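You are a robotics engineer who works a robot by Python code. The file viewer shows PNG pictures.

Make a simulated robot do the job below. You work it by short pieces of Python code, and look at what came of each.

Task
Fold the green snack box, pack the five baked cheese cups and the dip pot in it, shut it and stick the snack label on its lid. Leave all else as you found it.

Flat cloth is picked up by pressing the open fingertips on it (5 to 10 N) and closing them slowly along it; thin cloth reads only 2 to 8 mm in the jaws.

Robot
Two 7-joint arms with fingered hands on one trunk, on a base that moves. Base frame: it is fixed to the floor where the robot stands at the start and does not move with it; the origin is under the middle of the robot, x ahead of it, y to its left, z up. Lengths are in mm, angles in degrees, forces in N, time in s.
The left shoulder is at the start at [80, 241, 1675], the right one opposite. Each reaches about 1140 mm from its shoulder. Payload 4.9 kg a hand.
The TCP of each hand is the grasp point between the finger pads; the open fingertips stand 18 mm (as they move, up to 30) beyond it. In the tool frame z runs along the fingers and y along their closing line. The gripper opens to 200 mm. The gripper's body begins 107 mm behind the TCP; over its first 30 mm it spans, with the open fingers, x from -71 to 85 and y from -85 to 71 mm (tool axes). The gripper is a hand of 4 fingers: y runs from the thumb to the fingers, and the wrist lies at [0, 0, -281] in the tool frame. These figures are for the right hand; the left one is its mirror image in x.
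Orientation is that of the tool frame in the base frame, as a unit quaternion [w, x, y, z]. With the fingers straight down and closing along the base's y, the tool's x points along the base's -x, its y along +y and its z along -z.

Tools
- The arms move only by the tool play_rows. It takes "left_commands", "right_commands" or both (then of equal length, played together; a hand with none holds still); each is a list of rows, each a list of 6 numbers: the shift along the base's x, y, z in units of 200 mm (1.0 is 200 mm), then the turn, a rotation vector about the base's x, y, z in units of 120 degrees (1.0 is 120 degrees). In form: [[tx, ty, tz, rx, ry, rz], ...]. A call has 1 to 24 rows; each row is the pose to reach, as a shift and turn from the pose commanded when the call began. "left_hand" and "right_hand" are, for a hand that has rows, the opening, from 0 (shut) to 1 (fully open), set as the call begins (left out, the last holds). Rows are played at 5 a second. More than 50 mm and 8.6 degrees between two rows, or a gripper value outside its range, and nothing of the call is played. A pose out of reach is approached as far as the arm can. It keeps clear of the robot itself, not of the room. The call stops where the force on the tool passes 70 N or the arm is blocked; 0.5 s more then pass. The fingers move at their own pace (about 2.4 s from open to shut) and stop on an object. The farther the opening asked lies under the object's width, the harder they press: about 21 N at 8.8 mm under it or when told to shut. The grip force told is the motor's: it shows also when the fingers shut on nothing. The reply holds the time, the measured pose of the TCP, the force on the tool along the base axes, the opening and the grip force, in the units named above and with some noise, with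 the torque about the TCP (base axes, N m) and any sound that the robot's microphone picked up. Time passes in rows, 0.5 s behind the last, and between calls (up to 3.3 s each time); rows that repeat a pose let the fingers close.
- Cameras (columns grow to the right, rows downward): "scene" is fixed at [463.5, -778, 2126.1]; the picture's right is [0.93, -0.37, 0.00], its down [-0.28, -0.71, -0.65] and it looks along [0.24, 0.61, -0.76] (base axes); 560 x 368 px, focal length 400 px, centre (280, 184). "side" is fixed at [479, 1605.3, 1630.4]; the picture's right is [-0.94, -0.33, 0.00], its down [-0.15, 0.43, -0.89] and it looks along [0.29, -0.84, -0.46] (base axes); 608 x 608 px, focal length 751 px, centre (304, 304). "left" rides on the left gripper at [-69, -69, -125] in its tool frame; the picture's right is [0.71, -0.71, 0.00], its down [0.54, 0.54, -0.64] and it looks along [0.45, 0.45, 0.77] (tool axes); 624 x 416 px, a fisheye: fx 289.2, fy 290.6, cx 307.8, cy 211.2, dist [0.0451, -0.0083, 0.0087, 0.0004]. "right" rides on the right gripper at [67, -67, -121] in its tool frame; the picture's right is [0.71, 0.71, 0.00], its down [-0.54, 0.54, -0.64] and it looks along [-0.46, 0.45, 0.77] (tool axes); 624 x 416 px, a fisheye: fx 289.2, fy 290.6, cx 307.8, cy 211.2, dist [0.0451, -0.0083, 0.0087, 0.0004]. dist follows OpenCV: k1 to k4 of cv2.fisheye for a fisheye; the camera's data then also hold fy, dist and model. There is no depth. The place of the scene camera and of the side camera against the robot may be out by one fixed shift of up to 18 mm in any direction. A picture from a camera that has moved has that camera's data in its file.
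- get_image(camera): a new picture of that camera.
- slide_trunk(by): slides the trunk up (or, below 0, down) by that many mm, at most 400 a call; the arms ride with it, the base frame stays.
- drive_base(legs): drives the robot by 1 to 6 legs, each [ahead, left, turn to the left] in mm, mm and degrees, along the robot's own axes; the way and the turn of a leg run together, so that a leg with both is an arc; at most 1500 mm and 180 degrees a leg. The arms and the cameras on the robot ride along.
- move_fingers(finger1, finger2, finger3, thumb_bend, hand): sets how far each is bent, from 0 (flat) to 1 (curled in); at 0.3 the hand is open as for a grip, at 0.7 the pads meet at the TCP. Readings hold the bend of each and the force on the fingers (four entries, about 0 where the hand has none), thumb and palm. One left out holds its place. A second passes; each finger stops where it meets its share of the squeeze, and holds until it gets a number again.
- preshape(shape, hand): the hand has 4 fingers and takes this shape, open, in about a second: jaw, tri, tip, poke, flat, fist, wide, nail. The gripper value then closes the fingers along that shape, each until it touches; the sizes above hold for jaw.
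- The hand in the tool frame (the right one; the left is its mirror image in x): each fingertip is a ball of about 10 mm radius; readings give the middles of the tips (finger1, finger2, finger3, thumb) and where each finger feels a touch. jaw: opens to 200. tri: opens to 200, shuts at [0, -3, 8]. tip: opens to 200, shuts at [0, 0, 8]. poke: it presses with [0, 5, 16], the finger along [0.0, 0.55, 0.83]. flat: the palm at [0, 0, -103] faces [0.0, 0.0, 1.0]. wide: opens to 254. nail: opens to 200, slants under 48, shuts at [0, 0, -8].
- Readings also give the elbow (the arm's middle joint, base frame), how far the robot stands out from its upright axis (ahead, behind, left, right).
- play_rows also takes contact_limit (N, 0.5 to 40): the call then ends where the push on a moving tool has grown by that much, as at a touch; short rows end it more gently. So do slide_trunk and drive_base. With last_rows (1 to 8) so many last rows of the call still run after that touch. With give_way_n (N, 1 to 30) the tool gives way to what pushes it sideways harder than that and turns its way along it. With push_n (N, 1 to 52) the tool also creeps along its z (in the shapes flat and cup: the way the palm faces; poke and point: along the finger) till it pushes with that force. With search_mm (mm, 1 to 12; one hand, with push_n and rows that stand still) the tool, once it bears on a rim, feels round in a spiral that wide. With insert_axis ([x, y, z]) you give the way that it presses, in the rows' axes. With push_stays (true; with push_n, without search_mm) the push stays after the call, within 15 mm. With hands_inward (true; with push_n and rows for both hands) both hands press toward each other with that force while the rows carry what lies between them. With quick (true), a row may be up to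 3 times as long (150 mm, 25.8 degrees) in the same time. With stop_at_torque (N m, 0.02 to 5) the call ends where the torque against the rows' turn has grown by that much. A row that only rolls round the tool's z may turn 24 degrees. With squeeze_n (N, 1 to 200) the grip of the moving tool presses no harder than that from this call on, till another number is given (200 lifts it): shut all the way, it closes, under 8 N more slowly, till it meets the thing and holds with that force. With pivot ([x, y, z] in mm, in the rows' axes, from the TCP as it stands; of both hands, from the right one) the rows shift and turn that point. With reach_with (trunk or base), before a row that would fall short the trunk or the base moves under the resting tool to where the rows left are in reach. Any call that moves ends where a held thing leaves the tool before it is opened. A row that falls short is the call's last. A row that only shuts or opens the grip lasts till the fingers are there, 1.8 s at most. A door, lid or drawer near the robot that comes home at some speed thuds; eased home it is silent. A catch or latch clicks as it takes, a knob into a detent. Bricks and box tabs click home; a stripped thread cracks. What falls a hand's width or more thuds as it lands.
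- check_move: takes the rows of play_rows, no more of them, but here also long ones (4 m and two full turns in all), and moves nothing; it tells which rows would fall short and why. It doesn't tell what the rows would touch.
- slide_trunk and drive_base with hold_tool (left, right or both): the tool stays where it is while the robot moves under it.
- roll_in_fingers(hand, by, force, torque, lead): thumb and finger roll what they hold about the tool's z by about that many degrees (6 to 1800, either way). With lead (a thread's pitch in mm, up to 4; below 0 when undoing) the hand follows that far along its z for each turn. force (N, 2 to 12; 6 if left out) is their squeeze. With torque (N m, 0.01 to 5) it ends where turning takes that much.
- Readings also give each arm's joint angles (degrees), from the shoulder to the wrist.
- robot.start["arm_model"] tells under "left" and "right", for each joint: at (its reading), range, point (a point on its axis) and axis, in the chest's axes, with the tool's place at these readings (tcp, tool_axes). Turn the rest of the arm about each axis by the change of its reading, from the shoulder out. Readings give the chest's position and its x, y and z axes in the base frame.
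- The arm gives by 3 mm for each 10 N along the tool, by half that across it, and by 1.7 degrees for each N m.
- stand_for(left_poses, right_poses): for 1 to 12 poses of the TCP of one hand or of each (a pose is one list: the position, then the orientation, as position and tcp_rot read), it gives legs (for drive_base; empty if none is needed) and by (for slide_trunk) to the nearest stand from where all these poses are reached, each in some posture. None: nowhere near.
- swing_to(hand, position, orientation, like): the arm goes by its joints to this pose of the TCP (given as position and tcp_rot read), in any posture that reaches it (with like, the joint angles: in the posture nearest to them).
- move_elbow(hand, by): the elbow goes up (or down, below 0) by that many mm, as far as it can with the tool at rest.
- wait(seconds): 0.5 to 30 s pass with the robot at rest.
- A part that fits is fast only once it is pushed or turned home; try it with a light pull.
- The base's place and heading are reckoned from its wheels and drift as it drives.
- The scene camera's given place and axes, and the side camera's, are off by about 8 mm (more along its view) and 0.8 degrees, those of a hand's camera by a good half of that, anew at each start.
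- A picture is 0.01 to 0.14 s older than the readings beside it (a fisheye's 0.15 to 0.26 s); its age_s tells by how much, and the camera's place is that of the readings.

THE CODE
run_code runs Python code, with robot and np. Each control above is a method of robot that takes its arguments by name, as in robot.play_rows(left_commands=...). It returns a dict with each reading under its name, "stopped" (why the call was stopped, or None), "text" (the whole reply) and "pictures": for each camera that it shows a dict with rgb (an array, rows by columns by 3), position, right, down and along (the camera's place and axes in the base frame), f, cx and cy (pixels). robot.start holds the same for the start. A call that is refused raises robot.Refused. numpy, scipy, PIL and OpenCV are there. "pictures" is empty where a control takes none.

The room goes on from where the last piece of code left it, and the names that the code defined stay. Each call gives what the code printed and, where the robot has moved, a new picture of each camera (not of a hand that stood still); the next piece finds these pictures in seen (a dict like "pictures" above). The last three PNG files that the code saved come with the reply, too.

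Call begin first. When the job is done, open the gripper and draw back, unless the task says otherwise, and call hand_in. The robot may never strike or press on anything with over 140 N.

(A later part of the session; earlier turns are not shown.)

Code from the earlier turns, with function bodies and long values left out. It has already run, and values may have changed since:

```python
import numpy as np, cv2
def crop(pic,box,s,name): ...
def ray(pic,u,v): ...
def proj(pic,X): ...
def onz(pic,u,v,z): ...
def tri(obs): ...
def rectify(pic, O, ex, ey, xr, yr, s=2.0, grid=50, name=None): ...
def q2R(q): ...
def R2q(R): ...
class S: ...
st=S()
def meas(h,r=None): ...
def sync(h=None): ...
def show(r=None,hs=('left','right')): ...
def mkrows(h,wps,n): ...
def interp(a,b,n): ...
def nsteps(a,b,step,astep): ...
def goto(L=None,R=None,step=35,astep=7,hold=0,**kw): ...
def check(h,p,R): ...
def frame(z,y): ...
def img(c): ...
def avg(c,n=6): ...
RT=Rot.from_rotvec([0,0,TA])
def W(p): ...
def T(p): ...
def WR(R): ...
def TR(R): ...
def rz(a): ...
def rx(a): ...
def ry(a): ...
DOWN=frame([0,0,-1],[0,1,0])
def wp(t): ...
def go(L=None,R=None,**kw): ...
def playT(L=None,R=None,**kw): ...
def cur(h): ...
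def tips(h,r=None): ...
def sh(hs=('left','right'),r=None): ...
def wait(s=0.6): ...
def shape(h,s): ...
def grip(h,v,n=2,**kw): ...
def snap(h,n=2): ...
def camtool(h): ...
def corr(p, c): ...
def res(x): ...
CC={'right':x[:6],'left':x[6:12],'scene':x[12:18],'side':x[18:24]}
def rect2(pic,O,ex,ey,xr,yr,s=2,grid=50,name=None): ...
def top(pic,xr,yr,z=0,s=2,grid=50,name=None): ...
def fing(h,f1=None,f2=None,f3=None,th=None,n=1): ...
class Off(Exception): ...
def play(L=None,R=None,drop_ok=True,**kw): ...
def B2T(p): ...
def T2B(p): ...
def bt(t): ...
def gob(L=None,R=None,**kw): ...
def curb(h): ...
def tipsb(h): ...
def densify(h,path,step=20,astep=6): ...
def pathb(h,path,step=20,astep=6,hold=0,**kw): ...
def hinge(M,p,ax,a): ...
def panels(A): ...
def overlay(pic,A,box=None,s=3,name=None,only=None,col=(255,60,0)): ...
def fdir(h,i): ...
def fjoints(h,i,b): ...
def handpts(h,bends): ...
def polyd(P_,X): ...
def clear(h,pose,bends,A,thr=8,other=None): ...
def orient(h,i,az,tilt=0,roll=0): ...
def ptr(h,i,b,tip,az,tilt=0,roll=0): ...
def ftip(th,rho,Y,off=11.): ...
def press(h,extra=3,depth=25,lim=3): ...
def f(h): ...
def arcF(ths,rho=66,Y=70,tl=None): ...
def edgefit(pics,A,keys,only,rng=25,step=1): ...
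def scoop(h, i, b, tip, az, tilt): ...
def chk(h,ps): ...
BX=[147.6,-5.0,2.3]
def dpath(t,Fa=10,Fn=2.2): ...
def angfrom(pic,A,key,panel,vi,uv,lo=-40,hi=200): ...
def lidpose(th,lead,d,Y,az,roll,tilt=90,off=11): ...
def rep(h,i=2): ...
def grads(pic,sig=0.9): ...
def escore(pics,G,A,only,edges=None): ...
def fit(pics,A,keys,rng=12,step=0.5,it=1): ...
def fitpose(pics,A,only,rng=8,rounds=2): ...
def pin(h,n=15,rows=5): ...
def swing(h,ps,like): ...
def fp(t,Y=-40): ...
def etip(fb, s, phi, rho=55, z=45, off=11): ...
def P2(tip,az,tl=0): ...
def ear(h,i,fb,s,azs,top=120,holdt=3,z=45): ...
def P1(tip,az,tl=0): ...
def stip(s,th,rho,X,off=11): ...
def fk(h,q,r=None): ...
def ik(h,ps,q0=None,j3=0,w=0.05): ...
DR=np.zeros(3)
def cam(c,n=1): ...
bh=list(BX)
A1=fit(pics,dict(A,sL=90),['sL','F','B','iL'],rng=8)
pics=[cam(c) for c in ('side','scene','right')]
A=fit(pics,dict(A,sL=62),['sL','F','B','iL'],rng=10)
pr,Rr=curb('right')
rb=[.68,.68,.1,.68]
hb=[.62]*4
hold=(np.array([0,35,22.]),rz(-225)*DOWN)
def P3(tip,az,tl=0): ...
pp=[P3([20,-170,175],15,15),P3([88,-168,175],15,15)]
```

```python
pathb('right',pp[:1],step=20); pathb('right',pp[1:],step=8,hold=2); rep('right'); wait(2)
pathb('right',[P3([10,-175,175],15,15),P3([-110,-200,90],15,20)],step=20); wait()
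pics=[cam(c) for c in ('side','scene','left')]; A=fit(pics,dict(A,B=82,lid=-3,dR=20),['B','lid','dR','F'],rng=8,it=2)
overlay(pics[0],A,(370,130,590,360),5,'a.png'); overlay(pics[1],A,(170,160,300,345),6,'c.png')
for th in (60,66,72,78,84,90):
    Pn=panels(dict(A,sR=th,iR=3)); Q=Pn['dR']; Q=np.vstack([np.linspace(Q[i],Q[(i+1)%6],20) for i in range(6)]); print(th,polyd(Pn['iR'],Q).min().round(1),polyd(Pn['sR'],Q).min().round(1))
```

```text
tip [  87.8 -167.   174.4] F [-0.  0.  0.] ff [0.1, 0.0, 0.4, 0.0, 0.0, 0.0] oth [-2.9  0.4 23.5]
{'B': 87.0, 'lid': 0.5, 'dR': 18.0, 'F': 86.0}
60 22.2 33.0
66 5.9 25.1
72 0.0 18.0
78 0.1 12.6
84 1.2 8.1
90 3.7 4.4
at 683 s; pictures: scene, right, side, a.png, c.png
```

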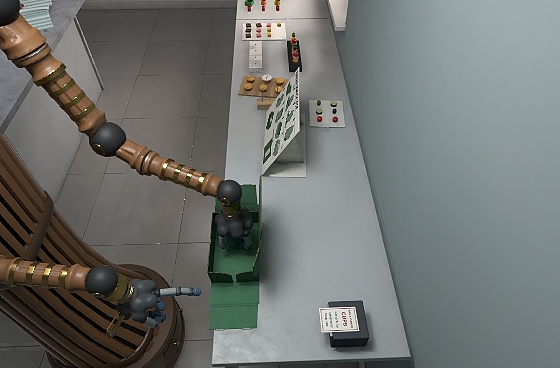

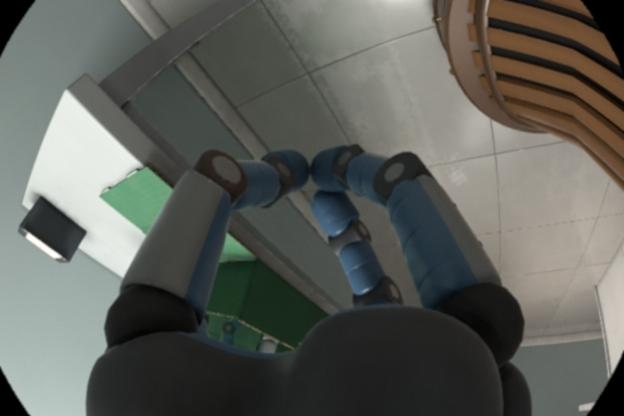

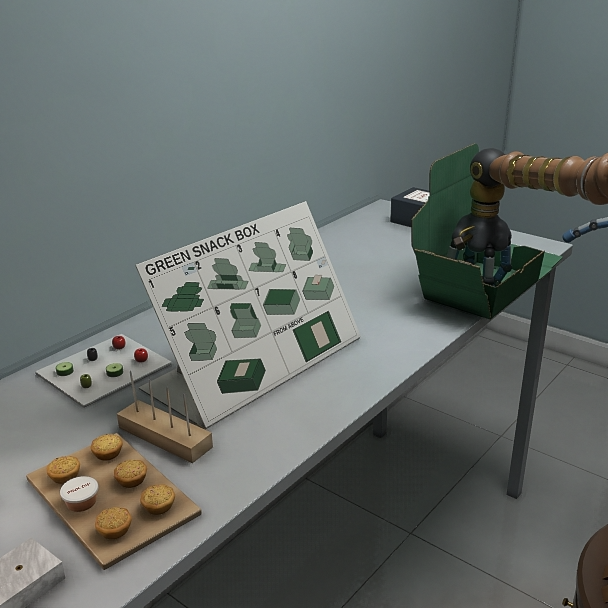

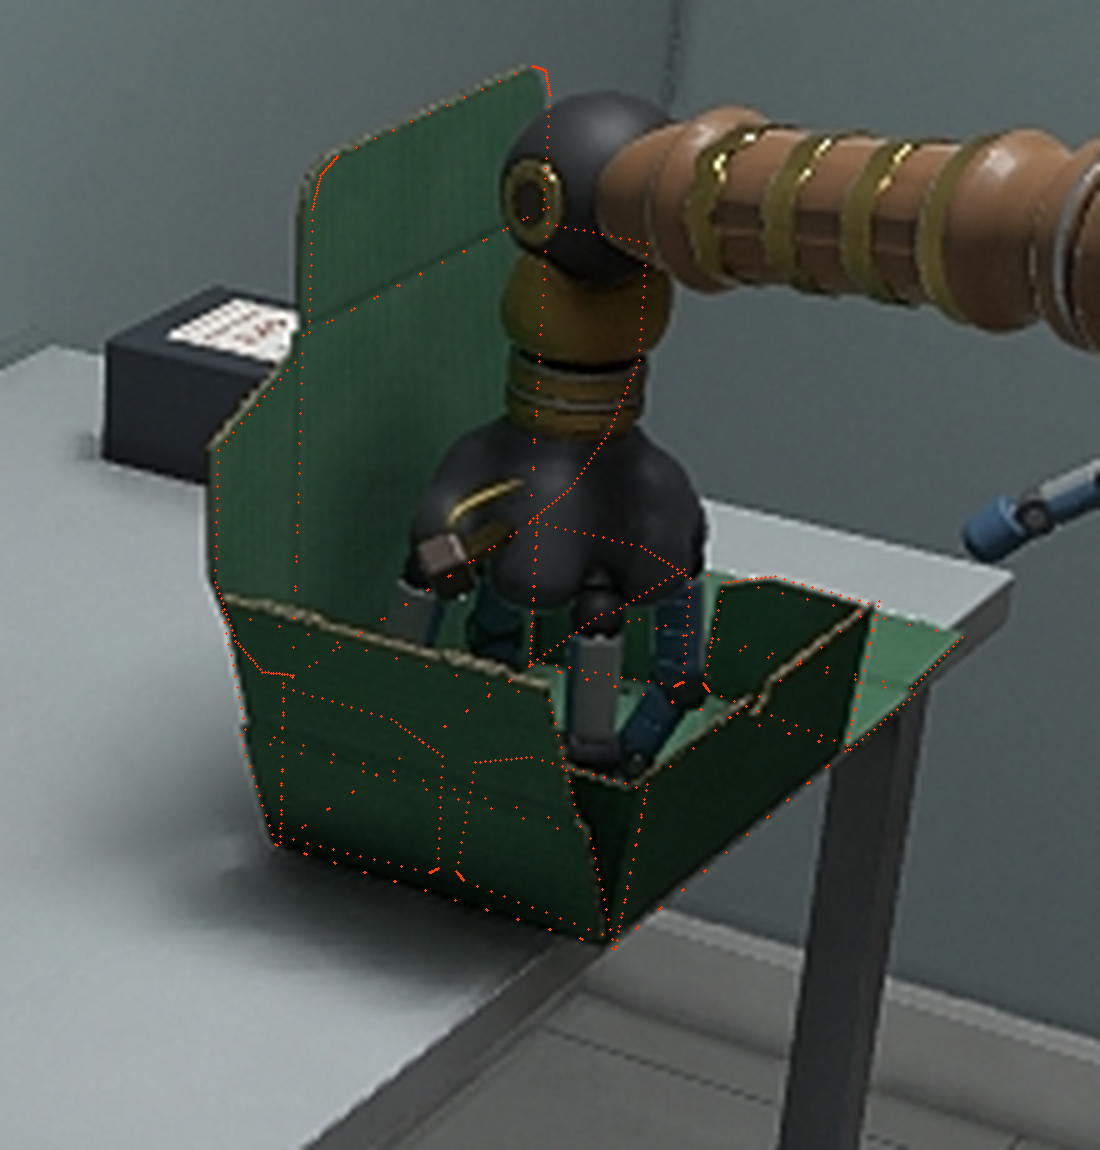

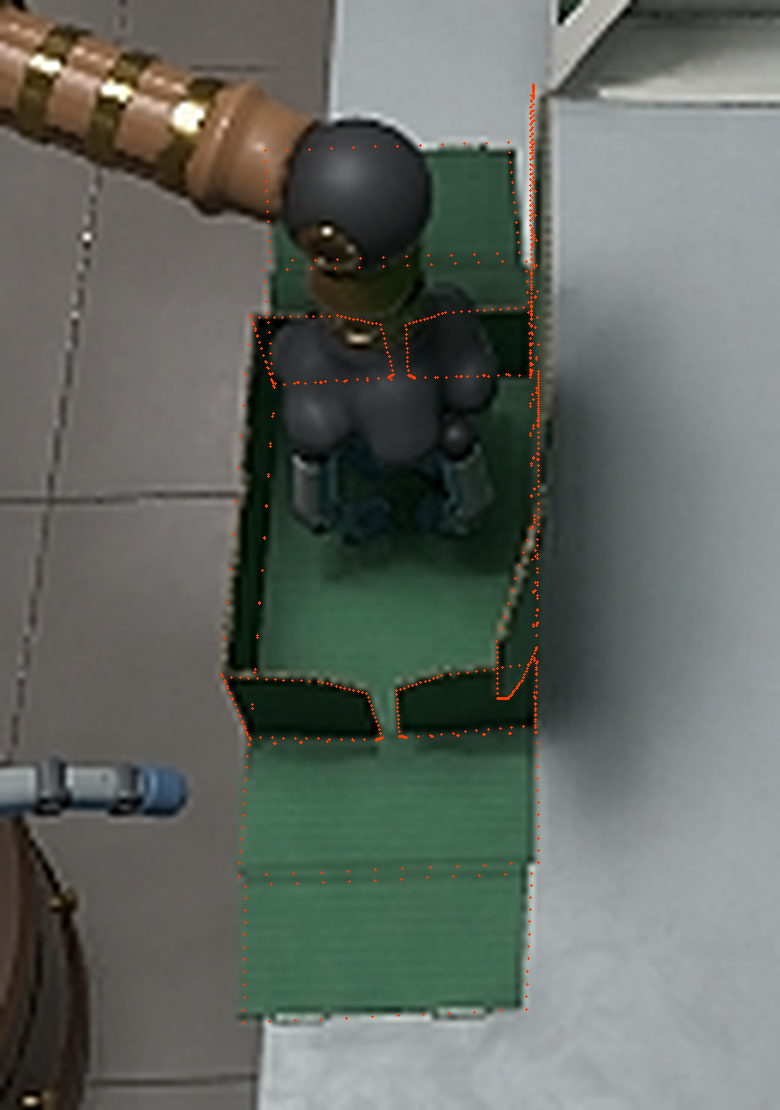

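```python
sync('left'); pl,Rl=curb('left')
holdL=(np.array([12,35,pl[2]+3]),ry(13)*rz(-225)*DOWN); print(chk('left',holdL))
pathb('left',[holdL],step=3,astep=2,hold=3,push_n=10,push_stays=True,insert_axis=[0,0,-1]); pin('left',22); sh(['left'])
pics=[cam(c) for c in ('side','scene','left')]; fitpose(pics,A,['eFR','F','sR','iR','base','sL','iL'],rng=5); A=fit(pics,dict(A,B=82,lid=-3),['B','lid','dR','F'],rng=8,it=2)
overlay(pics[0],A,(370,130,590,360),5,'a.png'); overlay(pics[1],A,(170,160,300,345),6,'c.png')
for th in (66,72,78,84,90):
    Pn=panels(dict(A,sR=th,iR=3)); Q=Pn['dR']; Q=np.vstack([np.linspace(Q[i],Q[(i+1)%6],20) for i in range(6)]); print(th,polyd(Pn['iR'],Q).min().round(1),polyd(Pn['sR'],Q).min().round(1))
```

```text
every row is in reach
t 686.9 stopped None
  left p [ 70.  -22.   23.1] z [-0.23, -0.01, -0.97] F [-1.1  3.4 17.5] w 40.4 ff [0.0, 0.0, 7.8, 0.1, 12.2, 0.4] j [-21, 35, 5, 36, 1, -83, -119]
     tips [[49.6, -2.7, 20.6], [49.7, -40.1, 19.8], [86.1, -40.4, 14.9], [85.6, -5.3, 15.4]]
BX [ 57.9 -55.9  -0.2]
{'B': 81.0, 'lid': -4.0, 'dR': 18.0, 'F': 86.5}
66 14.1 26.0
72 9.7 19.2
78 10.0 14.3
84 11.0 11.2
90 12.7 10.0
at 687 s; pictures: scene, left, side, a.png, c.png
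```

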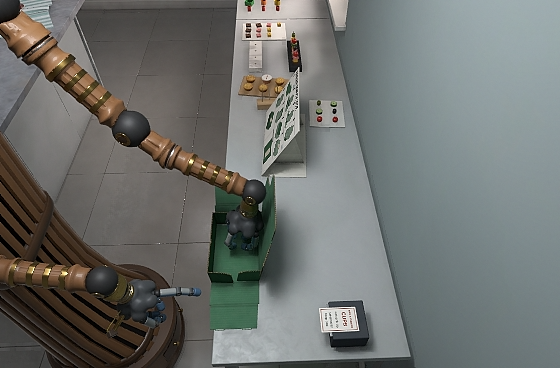

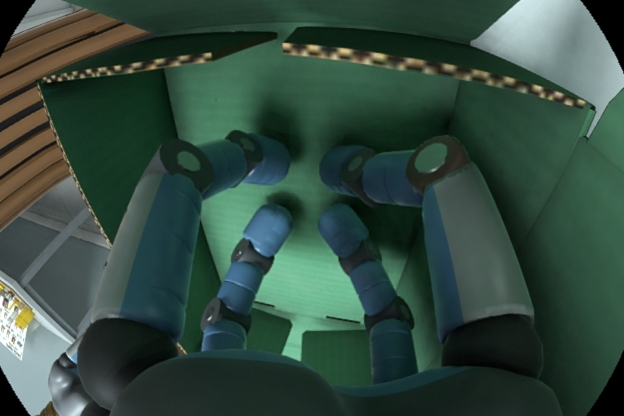

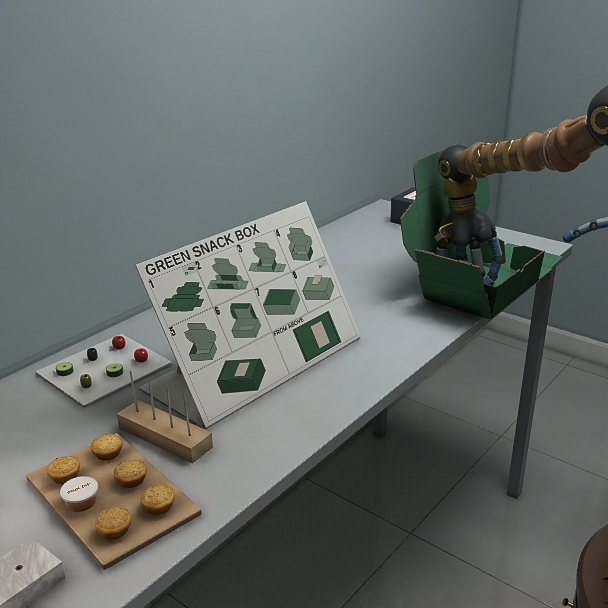

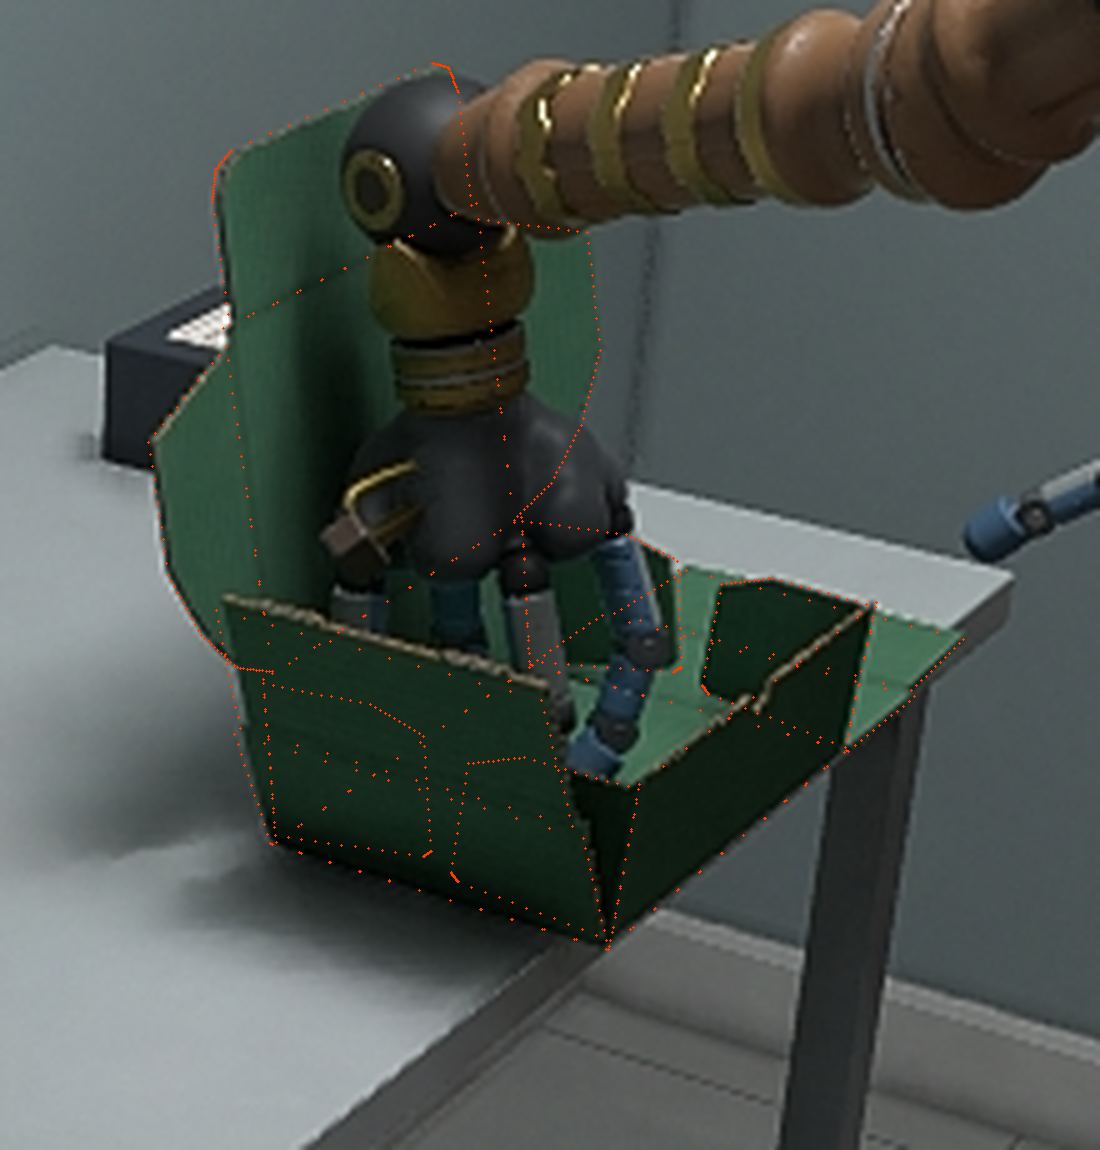

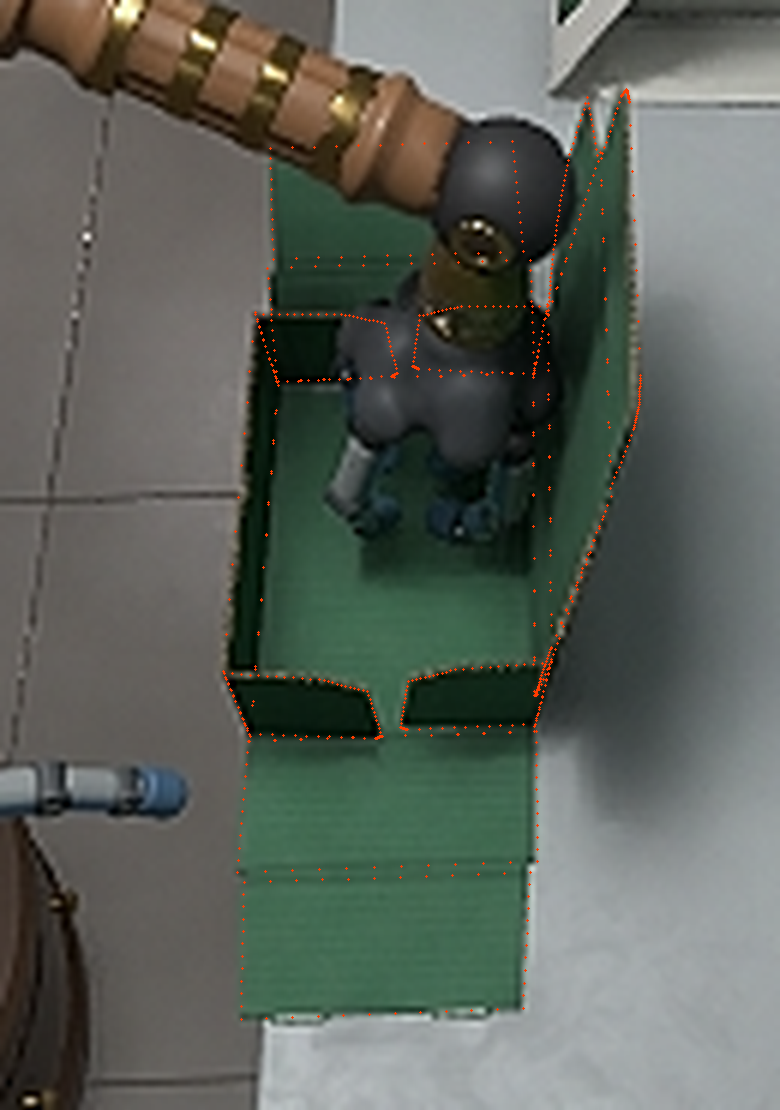

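```python
pathb('right',[P3([-125,-192,20],15,25),P3([-105,-192,-26],15,25)],step=25); wait(); sync('right'); sh(['right'])
pathb('right',[P3([-82,-192,-22],15,25)],step=6); pathb('right',[P3([-74,-192,-22],15,25)],step=2,contact_limit=3); rep('right')
x0=min(-75,tipsb('right')[2][0]-1)
pathb('right',[P3([x0,-192,-5],15,25),P3([x0,-192,10],15,25),P3(stip(-1,24,66,x0+2),15,25)],step=5,hold=1); rep('right')
pathb('right',[P3(stip(-1,t,65,x),15,np.interp(t,[20,45,70,92],[25,20,12,10])) for t,x in ((32,-70),(42,-66),(52,-62))],step=6,hold=1); rep('right')
pics=[cam(c) for c in ('side','scene','left')]; fitpose(pics,A,['eFR','F','base','sL','iL','eBR'],rng=4); A=fit(pics,dict(A,sR=52),['sR','iR'],rng=8)
overlay(pics[1],A,(170,160,300,345),6,'c.png')
```

```text
t 689.4 stopped None
  right p [-166.6 -276.9  -93.6] z [0.41, 0.11, -0.91] F [-0.2 -0.2  0.4] w 5.9 ff [0.0, 0.0, 0.0, 0.0, 0.1, 0.0] j [3, -23, 1, 86, 12, -39, -116]
     tips [[-175.6, -279.3, -108.1], [-166.9, -261.6, -101.1], [-48.8, -245.9, -26.9], [-159.0, -290.5, -101.0]]
  >> stopped in row 4 (right hand): the force on the tool changed by as much as was asked
  tip [ -75.4 -191.3  -22. ] F [-0.8 -0.7 -0.2] ff [0.0, 0.1, 1.2, 0.0, 0.0, 0.0] oth [ 0.1  1.9 21.2]
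  tip [ -74.2 -192.4   16.6] F [-1.9 -1.6 -0.9] ff [0.1, 0.1, 2.6, 0.0, 0.0, 0.0] oth [ 0.3  2.2 21.4]
  tip [ -62.6 -176.2   46. ] F [-1.  -1.5 -1.3] ff [0.0, 0.0, 2.2, 0.0, 0.0, 0.0] oth [ 2.1  1.  21. ]
BX [ 59.7 -59.6   0.5]
{'sR': 47.5, 'iR': 8.0}
at 698 s; pictures: scene, right, side, c.png
```

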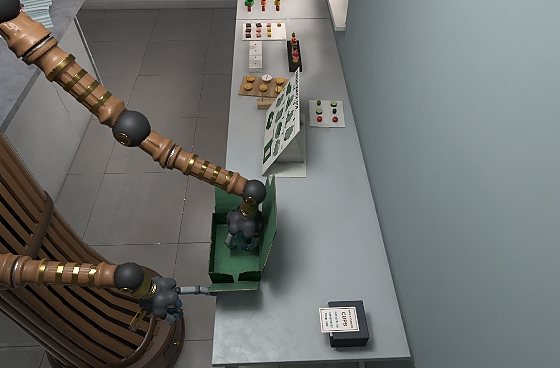

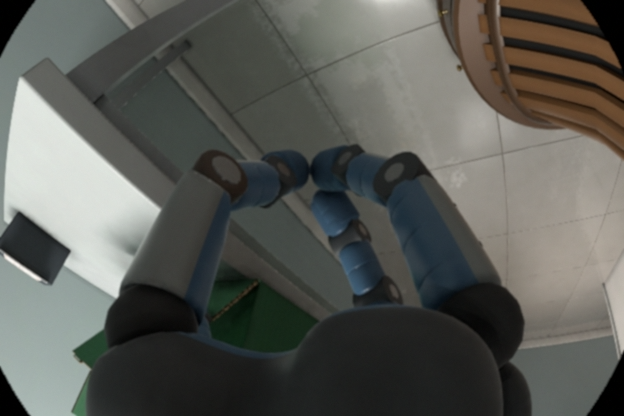

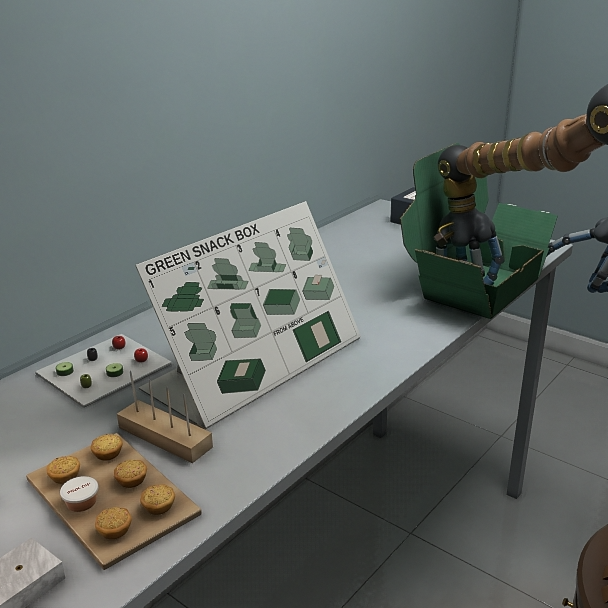

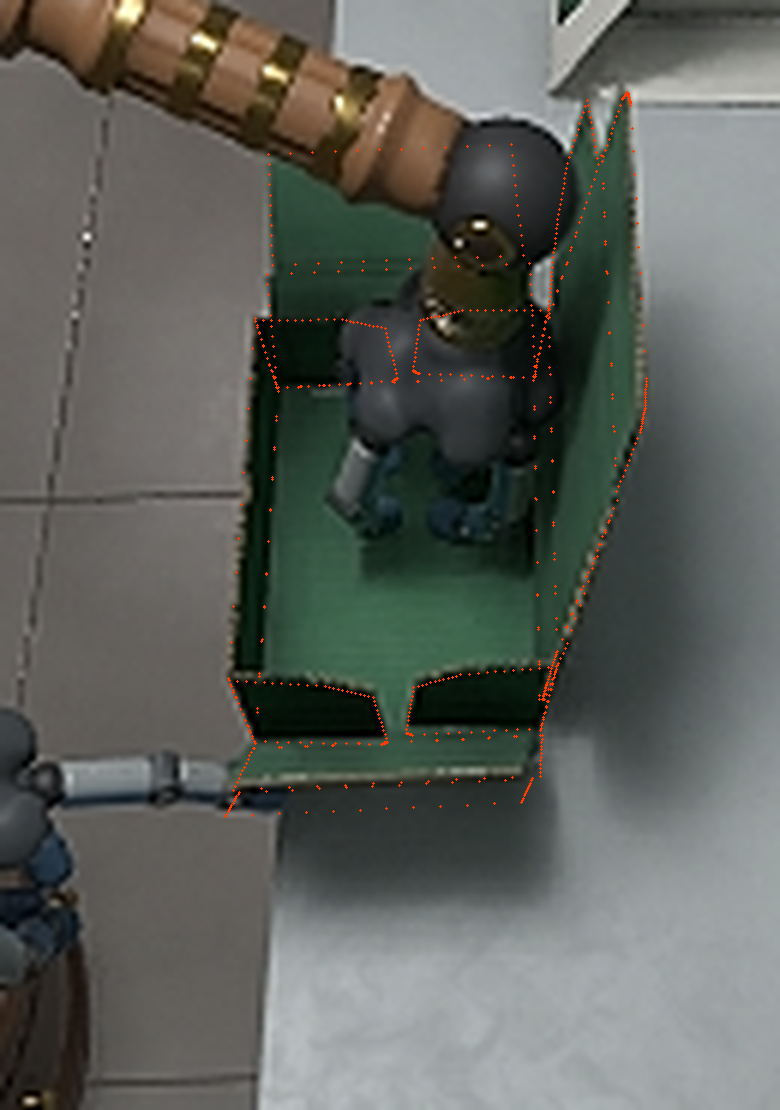

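```python
BX[:]=[59.5,-57.5,0.6]
pathb('right',[P3(stip(-1,t,64,-58),20,np.interp(t,[20,45,70,92],[25,20,12,10])) for t in (60,70,80,88,95)],step=6,hold=2); rep('right'); wait(4)
overlay(cam('scene'),dict(A,sR=90,iR=0),(170,160,300,345),6,'a.png')
pathb('right',[P3(stip(-1,t,64,-58),20,12) for t in (85,70,55,45)],step=10); pathb('right',[P3([-125,-185,50],20,12),P3([-125,-260,130],30,5)],step=20); wait()
pics=[cam(c) for c in ('side','scene','left')]; A=fit(pics,dict(A,sR=61,iR=0),['sR','iR','F'],rng=8)
overlay(pics[1],A,(170,160,300,345),6,'c.png'); overlay(pics[2],A,None,2,'b.png')
def roll4(h,s,tipYZ,alpha,r,yaw,X=0):
    # inside tips' middle at (X, s*Y, z); alpha: wrist leans outward
    R=rx(-s*alpha)*rz(yaw)*DOWN
    off=rx(-s*alpha).apply([0,-s*r*.7071,-8])
    return np.array([X,s*tipYZ[0],tipYZ[1]])-off,R
def itip(th,psi,sd,off=11):
    t=np.radians(th); p=np.array([126+79*np.cos(t),.8+79*np.sin(t)]); a=np.radians(th+psi/2); p=p+6*np.array([np.cos(a),np.sin(a)]); u=np.radians(th+psi)
    return p+sd*np.array([np.cos(u),np.sin(u)])+off*np.array([np.sin(u),-np.cos(u)])
ST=[(50,0,35),(60,0,35),(75,5,30),(90,15,28),(90,45,25),(90,70,22),(90,90,20),(90,110,12),(90,125,5),(90,135,0)]
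b4=[.52]*4; holdc=curb('left')
for th,psi,al in ST:
    ps=roll4('right',-1,itip(th,psi,58),al,55,-45,X=-3); Aa=dict(A,sR=max(th,60),iR=psi)
    print(th,psi,itip(th,psi,58),clear('right',ps,b4,Aa,thr=6,other=('left',holdc,hb)),chk('right',ps))
```

```text
tip [ -49.6 -145.7   71.1] F [-0.2 -0.8 -0.6] ff [0.0, 0.0, 0.9, 0.0, 0.0, 0.0] oth [ 0.4  3.  22.6]
{'sR': 66.5, 'iR': -5.0, 'F': 86.5}
50 0 [226.3 103.3]  every row is in reach
60 0 [207.  119.1] f1.1-iR:-11 f2.1-iR:-11 every row is in reach
75 5 [168.6 138.2] f1.1-iR:-6 f2.1-iR:-6 every row is in reach
90 15 [120.8 144.6] f1.2-iR:-0 f2.2-iR:-0 every row is in reach
90 45 [ 90.5 134.1] f1.2-iR:-0 f2.2-iR:-0 every row is in reach
90 70 [ 71.8 114.9] f1.2-iR:-0 f2.2-iR:-0 every row is in reach
90 90 [63.8 95. ] f4.2-eFR:-2 f3.2-eBR:-2 f3.2-sR:-0 f4.2-sR:-0 f1.2-iR:-0 f2.2-iR:-0 every row is in reach
90 110 [62.8 73.7] f4.2-eFR:-0 f3.2-eBR:-0 f3.2-sR:2 f4.2-sR:2 f1.2-iR:-0 f2.2-iR:-0 f2.0-other:3 every row is in reach
90 125 [66.9 58.3] f4.2-eFR:5 f3.2-eBR:5 f1.2-iR:-0 f2.2-iR:-0 f2.0-other:5 every row is in reach
90 135 [71.7 48.9] f1.2-iR:-0 f2.2-iR:-0 every row is in reach
at 711 s; pictures: scene, right, side, a.png, c.png, b.png
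```

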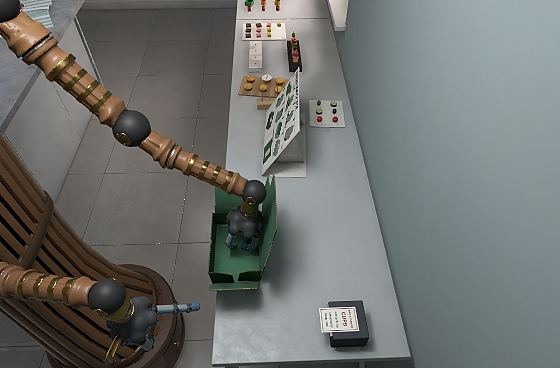

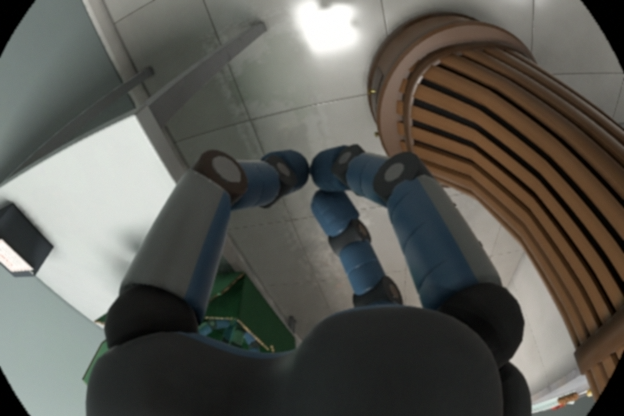

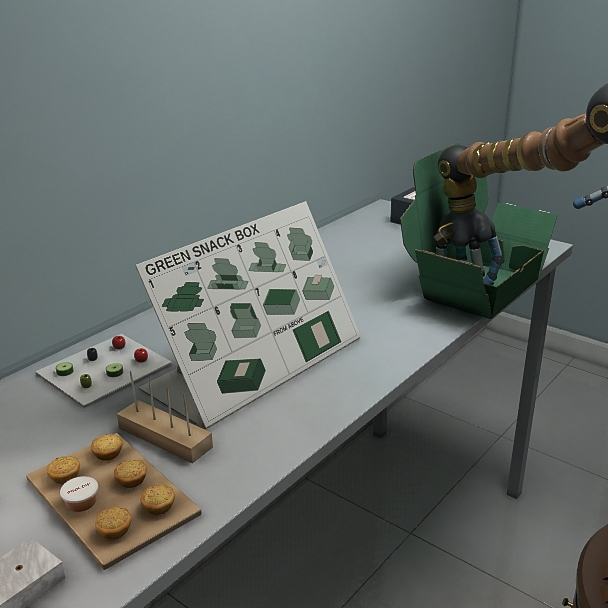

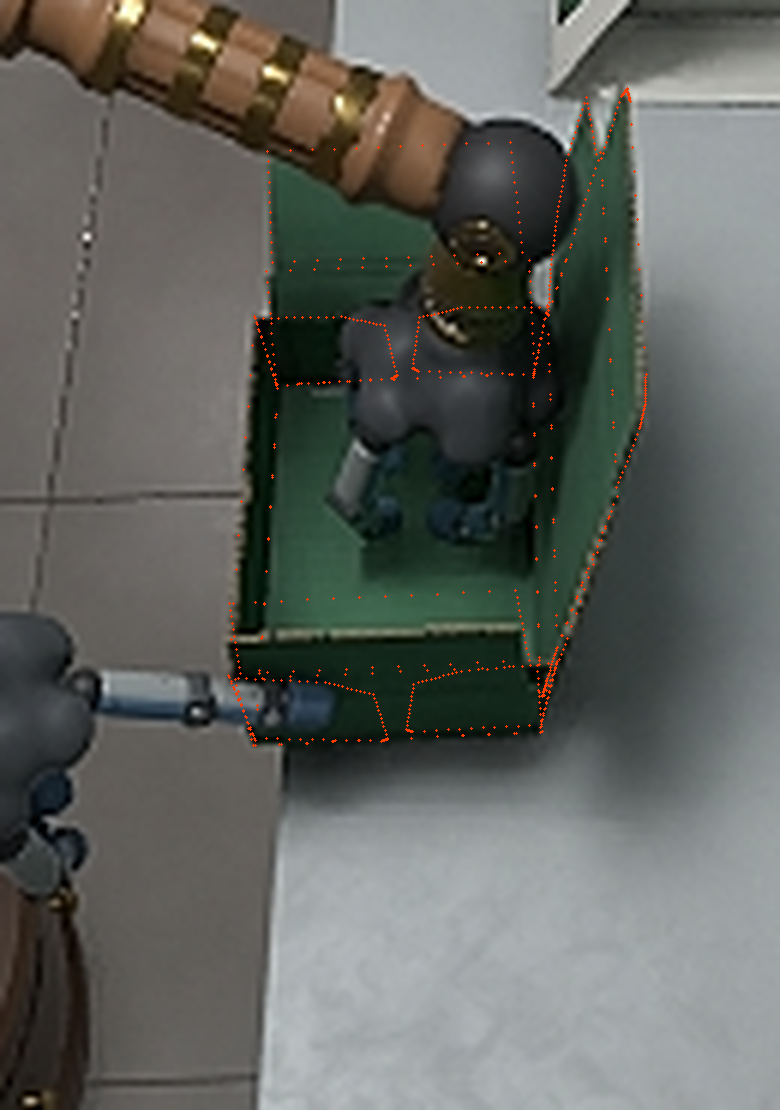

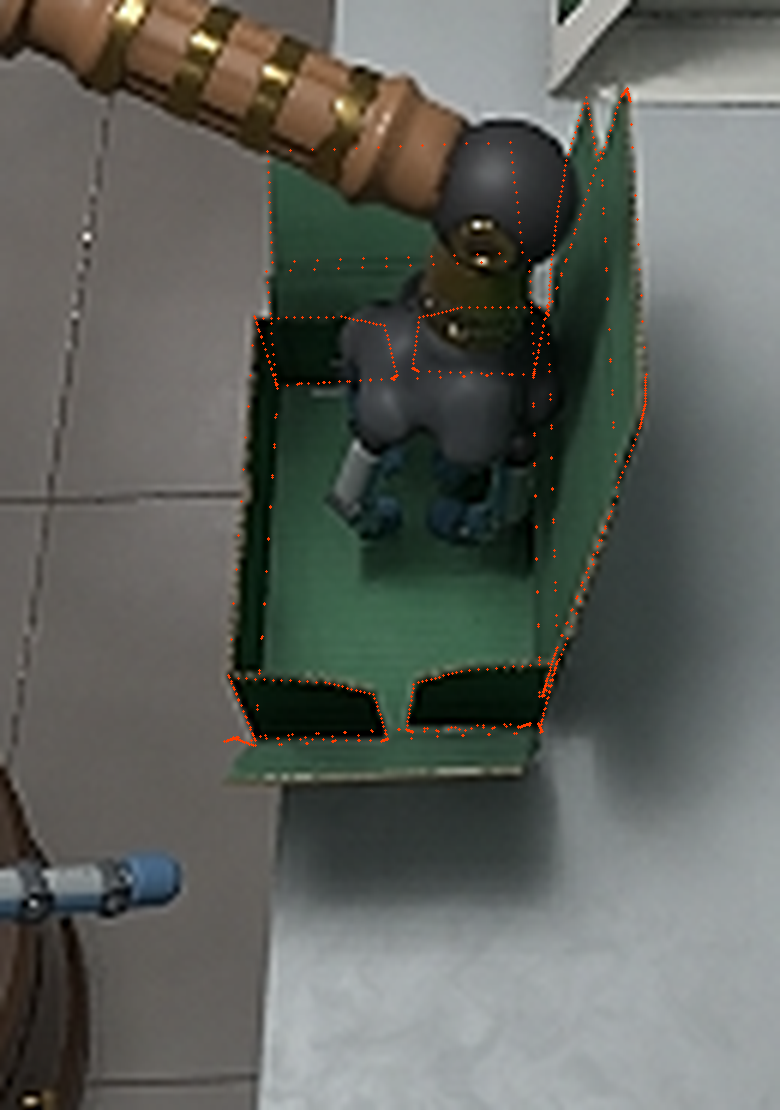

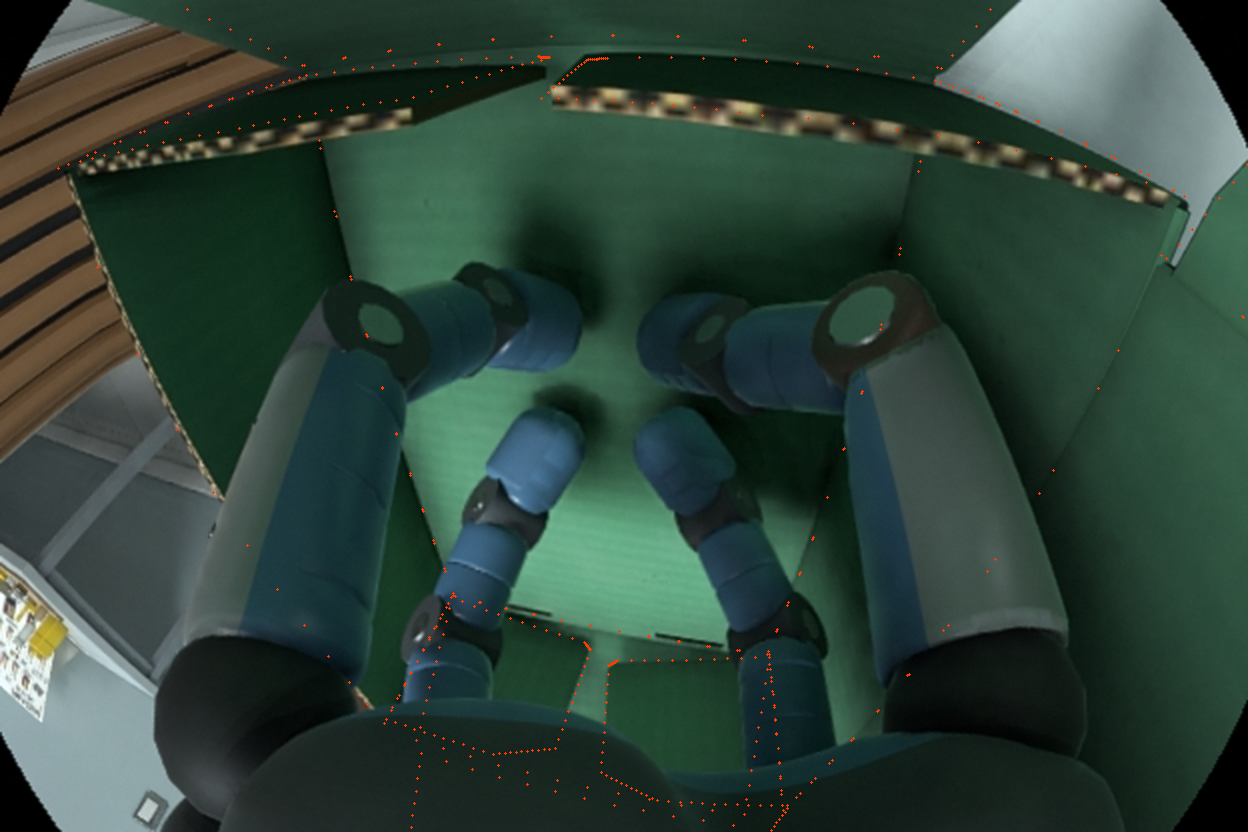

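```python
A=dict(A,sR=56,iR=0)
sh(['right']); print(T(st.r['right_elbow']),curb('right')[0],T2B(T(st.r['right_position'])))
shape('right','jaw'); grip('right',0.45,4)
ps0=roll4('right',-1,itip(44,0,58),38,55,-45,X=-3)
psu=(ps0[0]+[0,-30,60],ps0[1]); q,e,el=ik('right',psu); print(q,e,el,clear('right',psu,b4,A,thr=20),clear('right',ps0,b4,A,thr=20))
for th,psi,al in ST: print(ik('right',roll4('right',-1,itip(th,psi,58),al,55,-45,X=-3),q0=q))
pr,Rr=curb('right'); gob(R=([-120,-360,170],Rr)); gob(R=psu); wait(); sync('right'); sh(['right']); print(T(st.r['right_elbow']))
```

```text
t 711.0 stopped None
  right p [-180.9 -390.7  110.6] z [0.07, 0.04, -1.0] F [-0.1 -0.1  0.1] w 5.9 ff [0.0, 0.0, 0.1, 0.0, 0.1, 0.0] j [1, -20, 15, 116, 8, -93, -133]
     tips [[-192.8, -397.7, 100.2], [-187.7, -377.5, 102.2], [-38.7, -331.0, 149.4], [-172.4, -403.3, 102.4]]
[-606.  -305.6  382.5] [-243.8 -328.6  109. ] [-243.9 -330.6  110.6]
[  20.6   20.6    4.7   67.1   33.3 -103.2  -66.5] 0.002463798961551394 [-313.3 -364.   413.2]  f1.1-iR:17 f2.1-iR:17
(array([ 16.6,  18.8,   3.8,  64.4,  31.5, -95.7, -65.4]), 0.002207984293830589, array([-321.1, -346.8,  407.1]))
(array([ 14.8,  17.4,   3.6,  68.6,  32.2, -97.1, -62.3]), 0.002137379826943058, array([-329.3, -338.8,  402.7]))
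(array([  9.8,  14.7,   2.6,  77.3,  28.9, -98. , -54.7]), 0.0017784153649096249, array([-345.3, -320.1,  395. ]))
(array([  4.9,  13.4,   1.6,  80.8,  27.7, -96.9, -48.8]), 0.0014513245035124407, array([-353. , -305.6,  391.6]))
(array([  1.2,  13. ,   0.7,  81.1,  24.9, -94.6, -45. ]), 0.0011291177645973843, array([-355.5, -295.6,  390.6]))
(array([ -1.6,  13. ,   0.1,  79.5,  22. , -91.9, -42.7]), 0.0008638127682537408, array([-355.2, -288.3,  390.7]))
(array([ -3.1,  13.3,  -0.2,  77. ,  20. , -89.3, -41.8]), 0.000719175311388891, array([-353.6, -284.3,  391.3]))
(array([ -6.4,  13.8,  -1. ,  75.6,  12.2, -88. , -37.9]), 0.0004332308512828876, array([-350.4, -275. ,  392.7]))
(array([ -9. ,  14.6,  -1.6,  73.9,   5.4, -87.6, -34.7]), 0.0006461956585192206, array([-346.1, -267.1,  394.7]))
(array([-10.7,  15.2,  -2. ,  72.3,   0.6, -87.6, -32.4]), 0.000912979846841692, array([-342.3, -261.3,  396.4]))
t 719.0 stopped None
  right p [  59.8 -362.1  135.1] z [-0.02, 0.61, -0.79] F [-0.   0.5  0.4] w 89.4 ff [0.0, 0.0, 0.1, 0.1, 0.0, 0.0] j [2, 23, 33, 68, 20, -108, -73]
     tips [[20.8, -326.7, 153.2], [98.9, -326.4, 152.6], [98.4, -386.8, 104.8], [21.0, -388.5, 104.9]]
[-290.2 -318.3  416.2]
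at 719 s; pictures: scene, right, side
```

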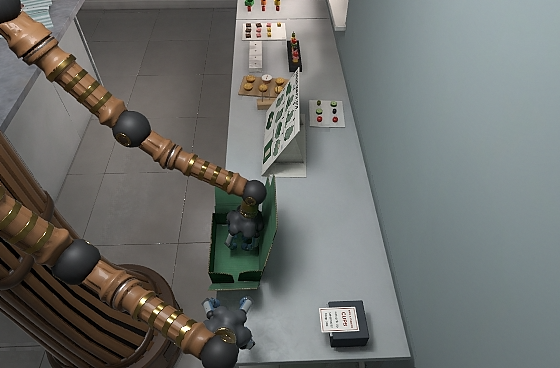

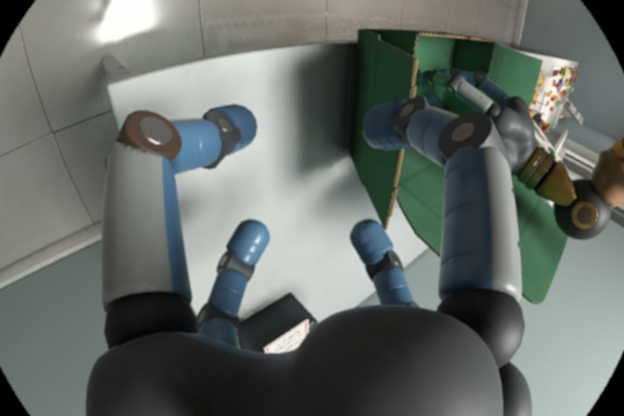

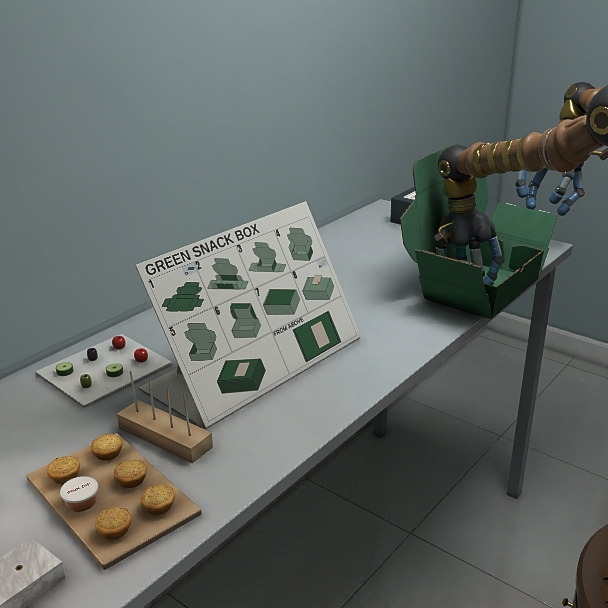

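```python
def stage(h,s,pts,yaw,r=55,sd=58,X=-3,**kw):
    path=[]
    for a,b in zip(pts[:-1],pts[1:]):
        for t in np.linspace(0,1,4)[1:]:
            th,psi,al=np.array(a)*(1-t)+np.array(b)*t; path.append(roll4(h,s,itip(th,psi,sd),al,r,yaw,X))
    pathb(h,path,step=10,hold=2,**kw); print(pts[-1],'tips',np.round(tipsb(h)).tolist(),'F',f(h),'ff',st.r[h+'_finger forces'],'oth',f('left' if h=='right' else 'right'))
gob(R=ps0,step=15)
stage('right',-1,[(44,0,38),(60,0,35),(75,5,30),(90,15,28)],-45)
stage('right',-1,[(90,15,28),(90,45,25)],-45)
pics=[cam(c) for c in ('side','scene','right')]; A=fit(pics,dict(A,sR=90,iR=45),['sR','iR'],rng=10)
overlay(pics[2],A,None,2,'a.png',only=['sR','iR','F','eFR','eBR']); overlay(pics[0],A,(400,130,608,340),5,'b.png',only=['sR','iR'])
```

```text
(90, 15, 28) tips [[-40.0, -121.0, 144.0], [36.0, -121.0, 145.0], [36.0, -188.0, 109.0], [-41.0, -189.0, 108.0]] F [-0.1 -0.8  0.9] ff [1.1, 0.1, 0.0, 0.0, 0.0, 0.0] oth [ 0.9  2.5 21.7]
(90, 45, 25) tips [[-42.0, -88.0, 136.0], [35.0, -87.0, 136.0], [35.0, -158.0, 102.0], [-42.0, -159.0, 102.0]] F [ 0.3 -2.1  0.6] ff [1.3, 1.0, 0.0, 0.0, 0.1, 0.0] oth [ 0.7  2.1 21.7]
{'sR': 88.5, 'iR': 53.0}
at 727 s; pictures: scene, right, side, a.png, b.png
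```

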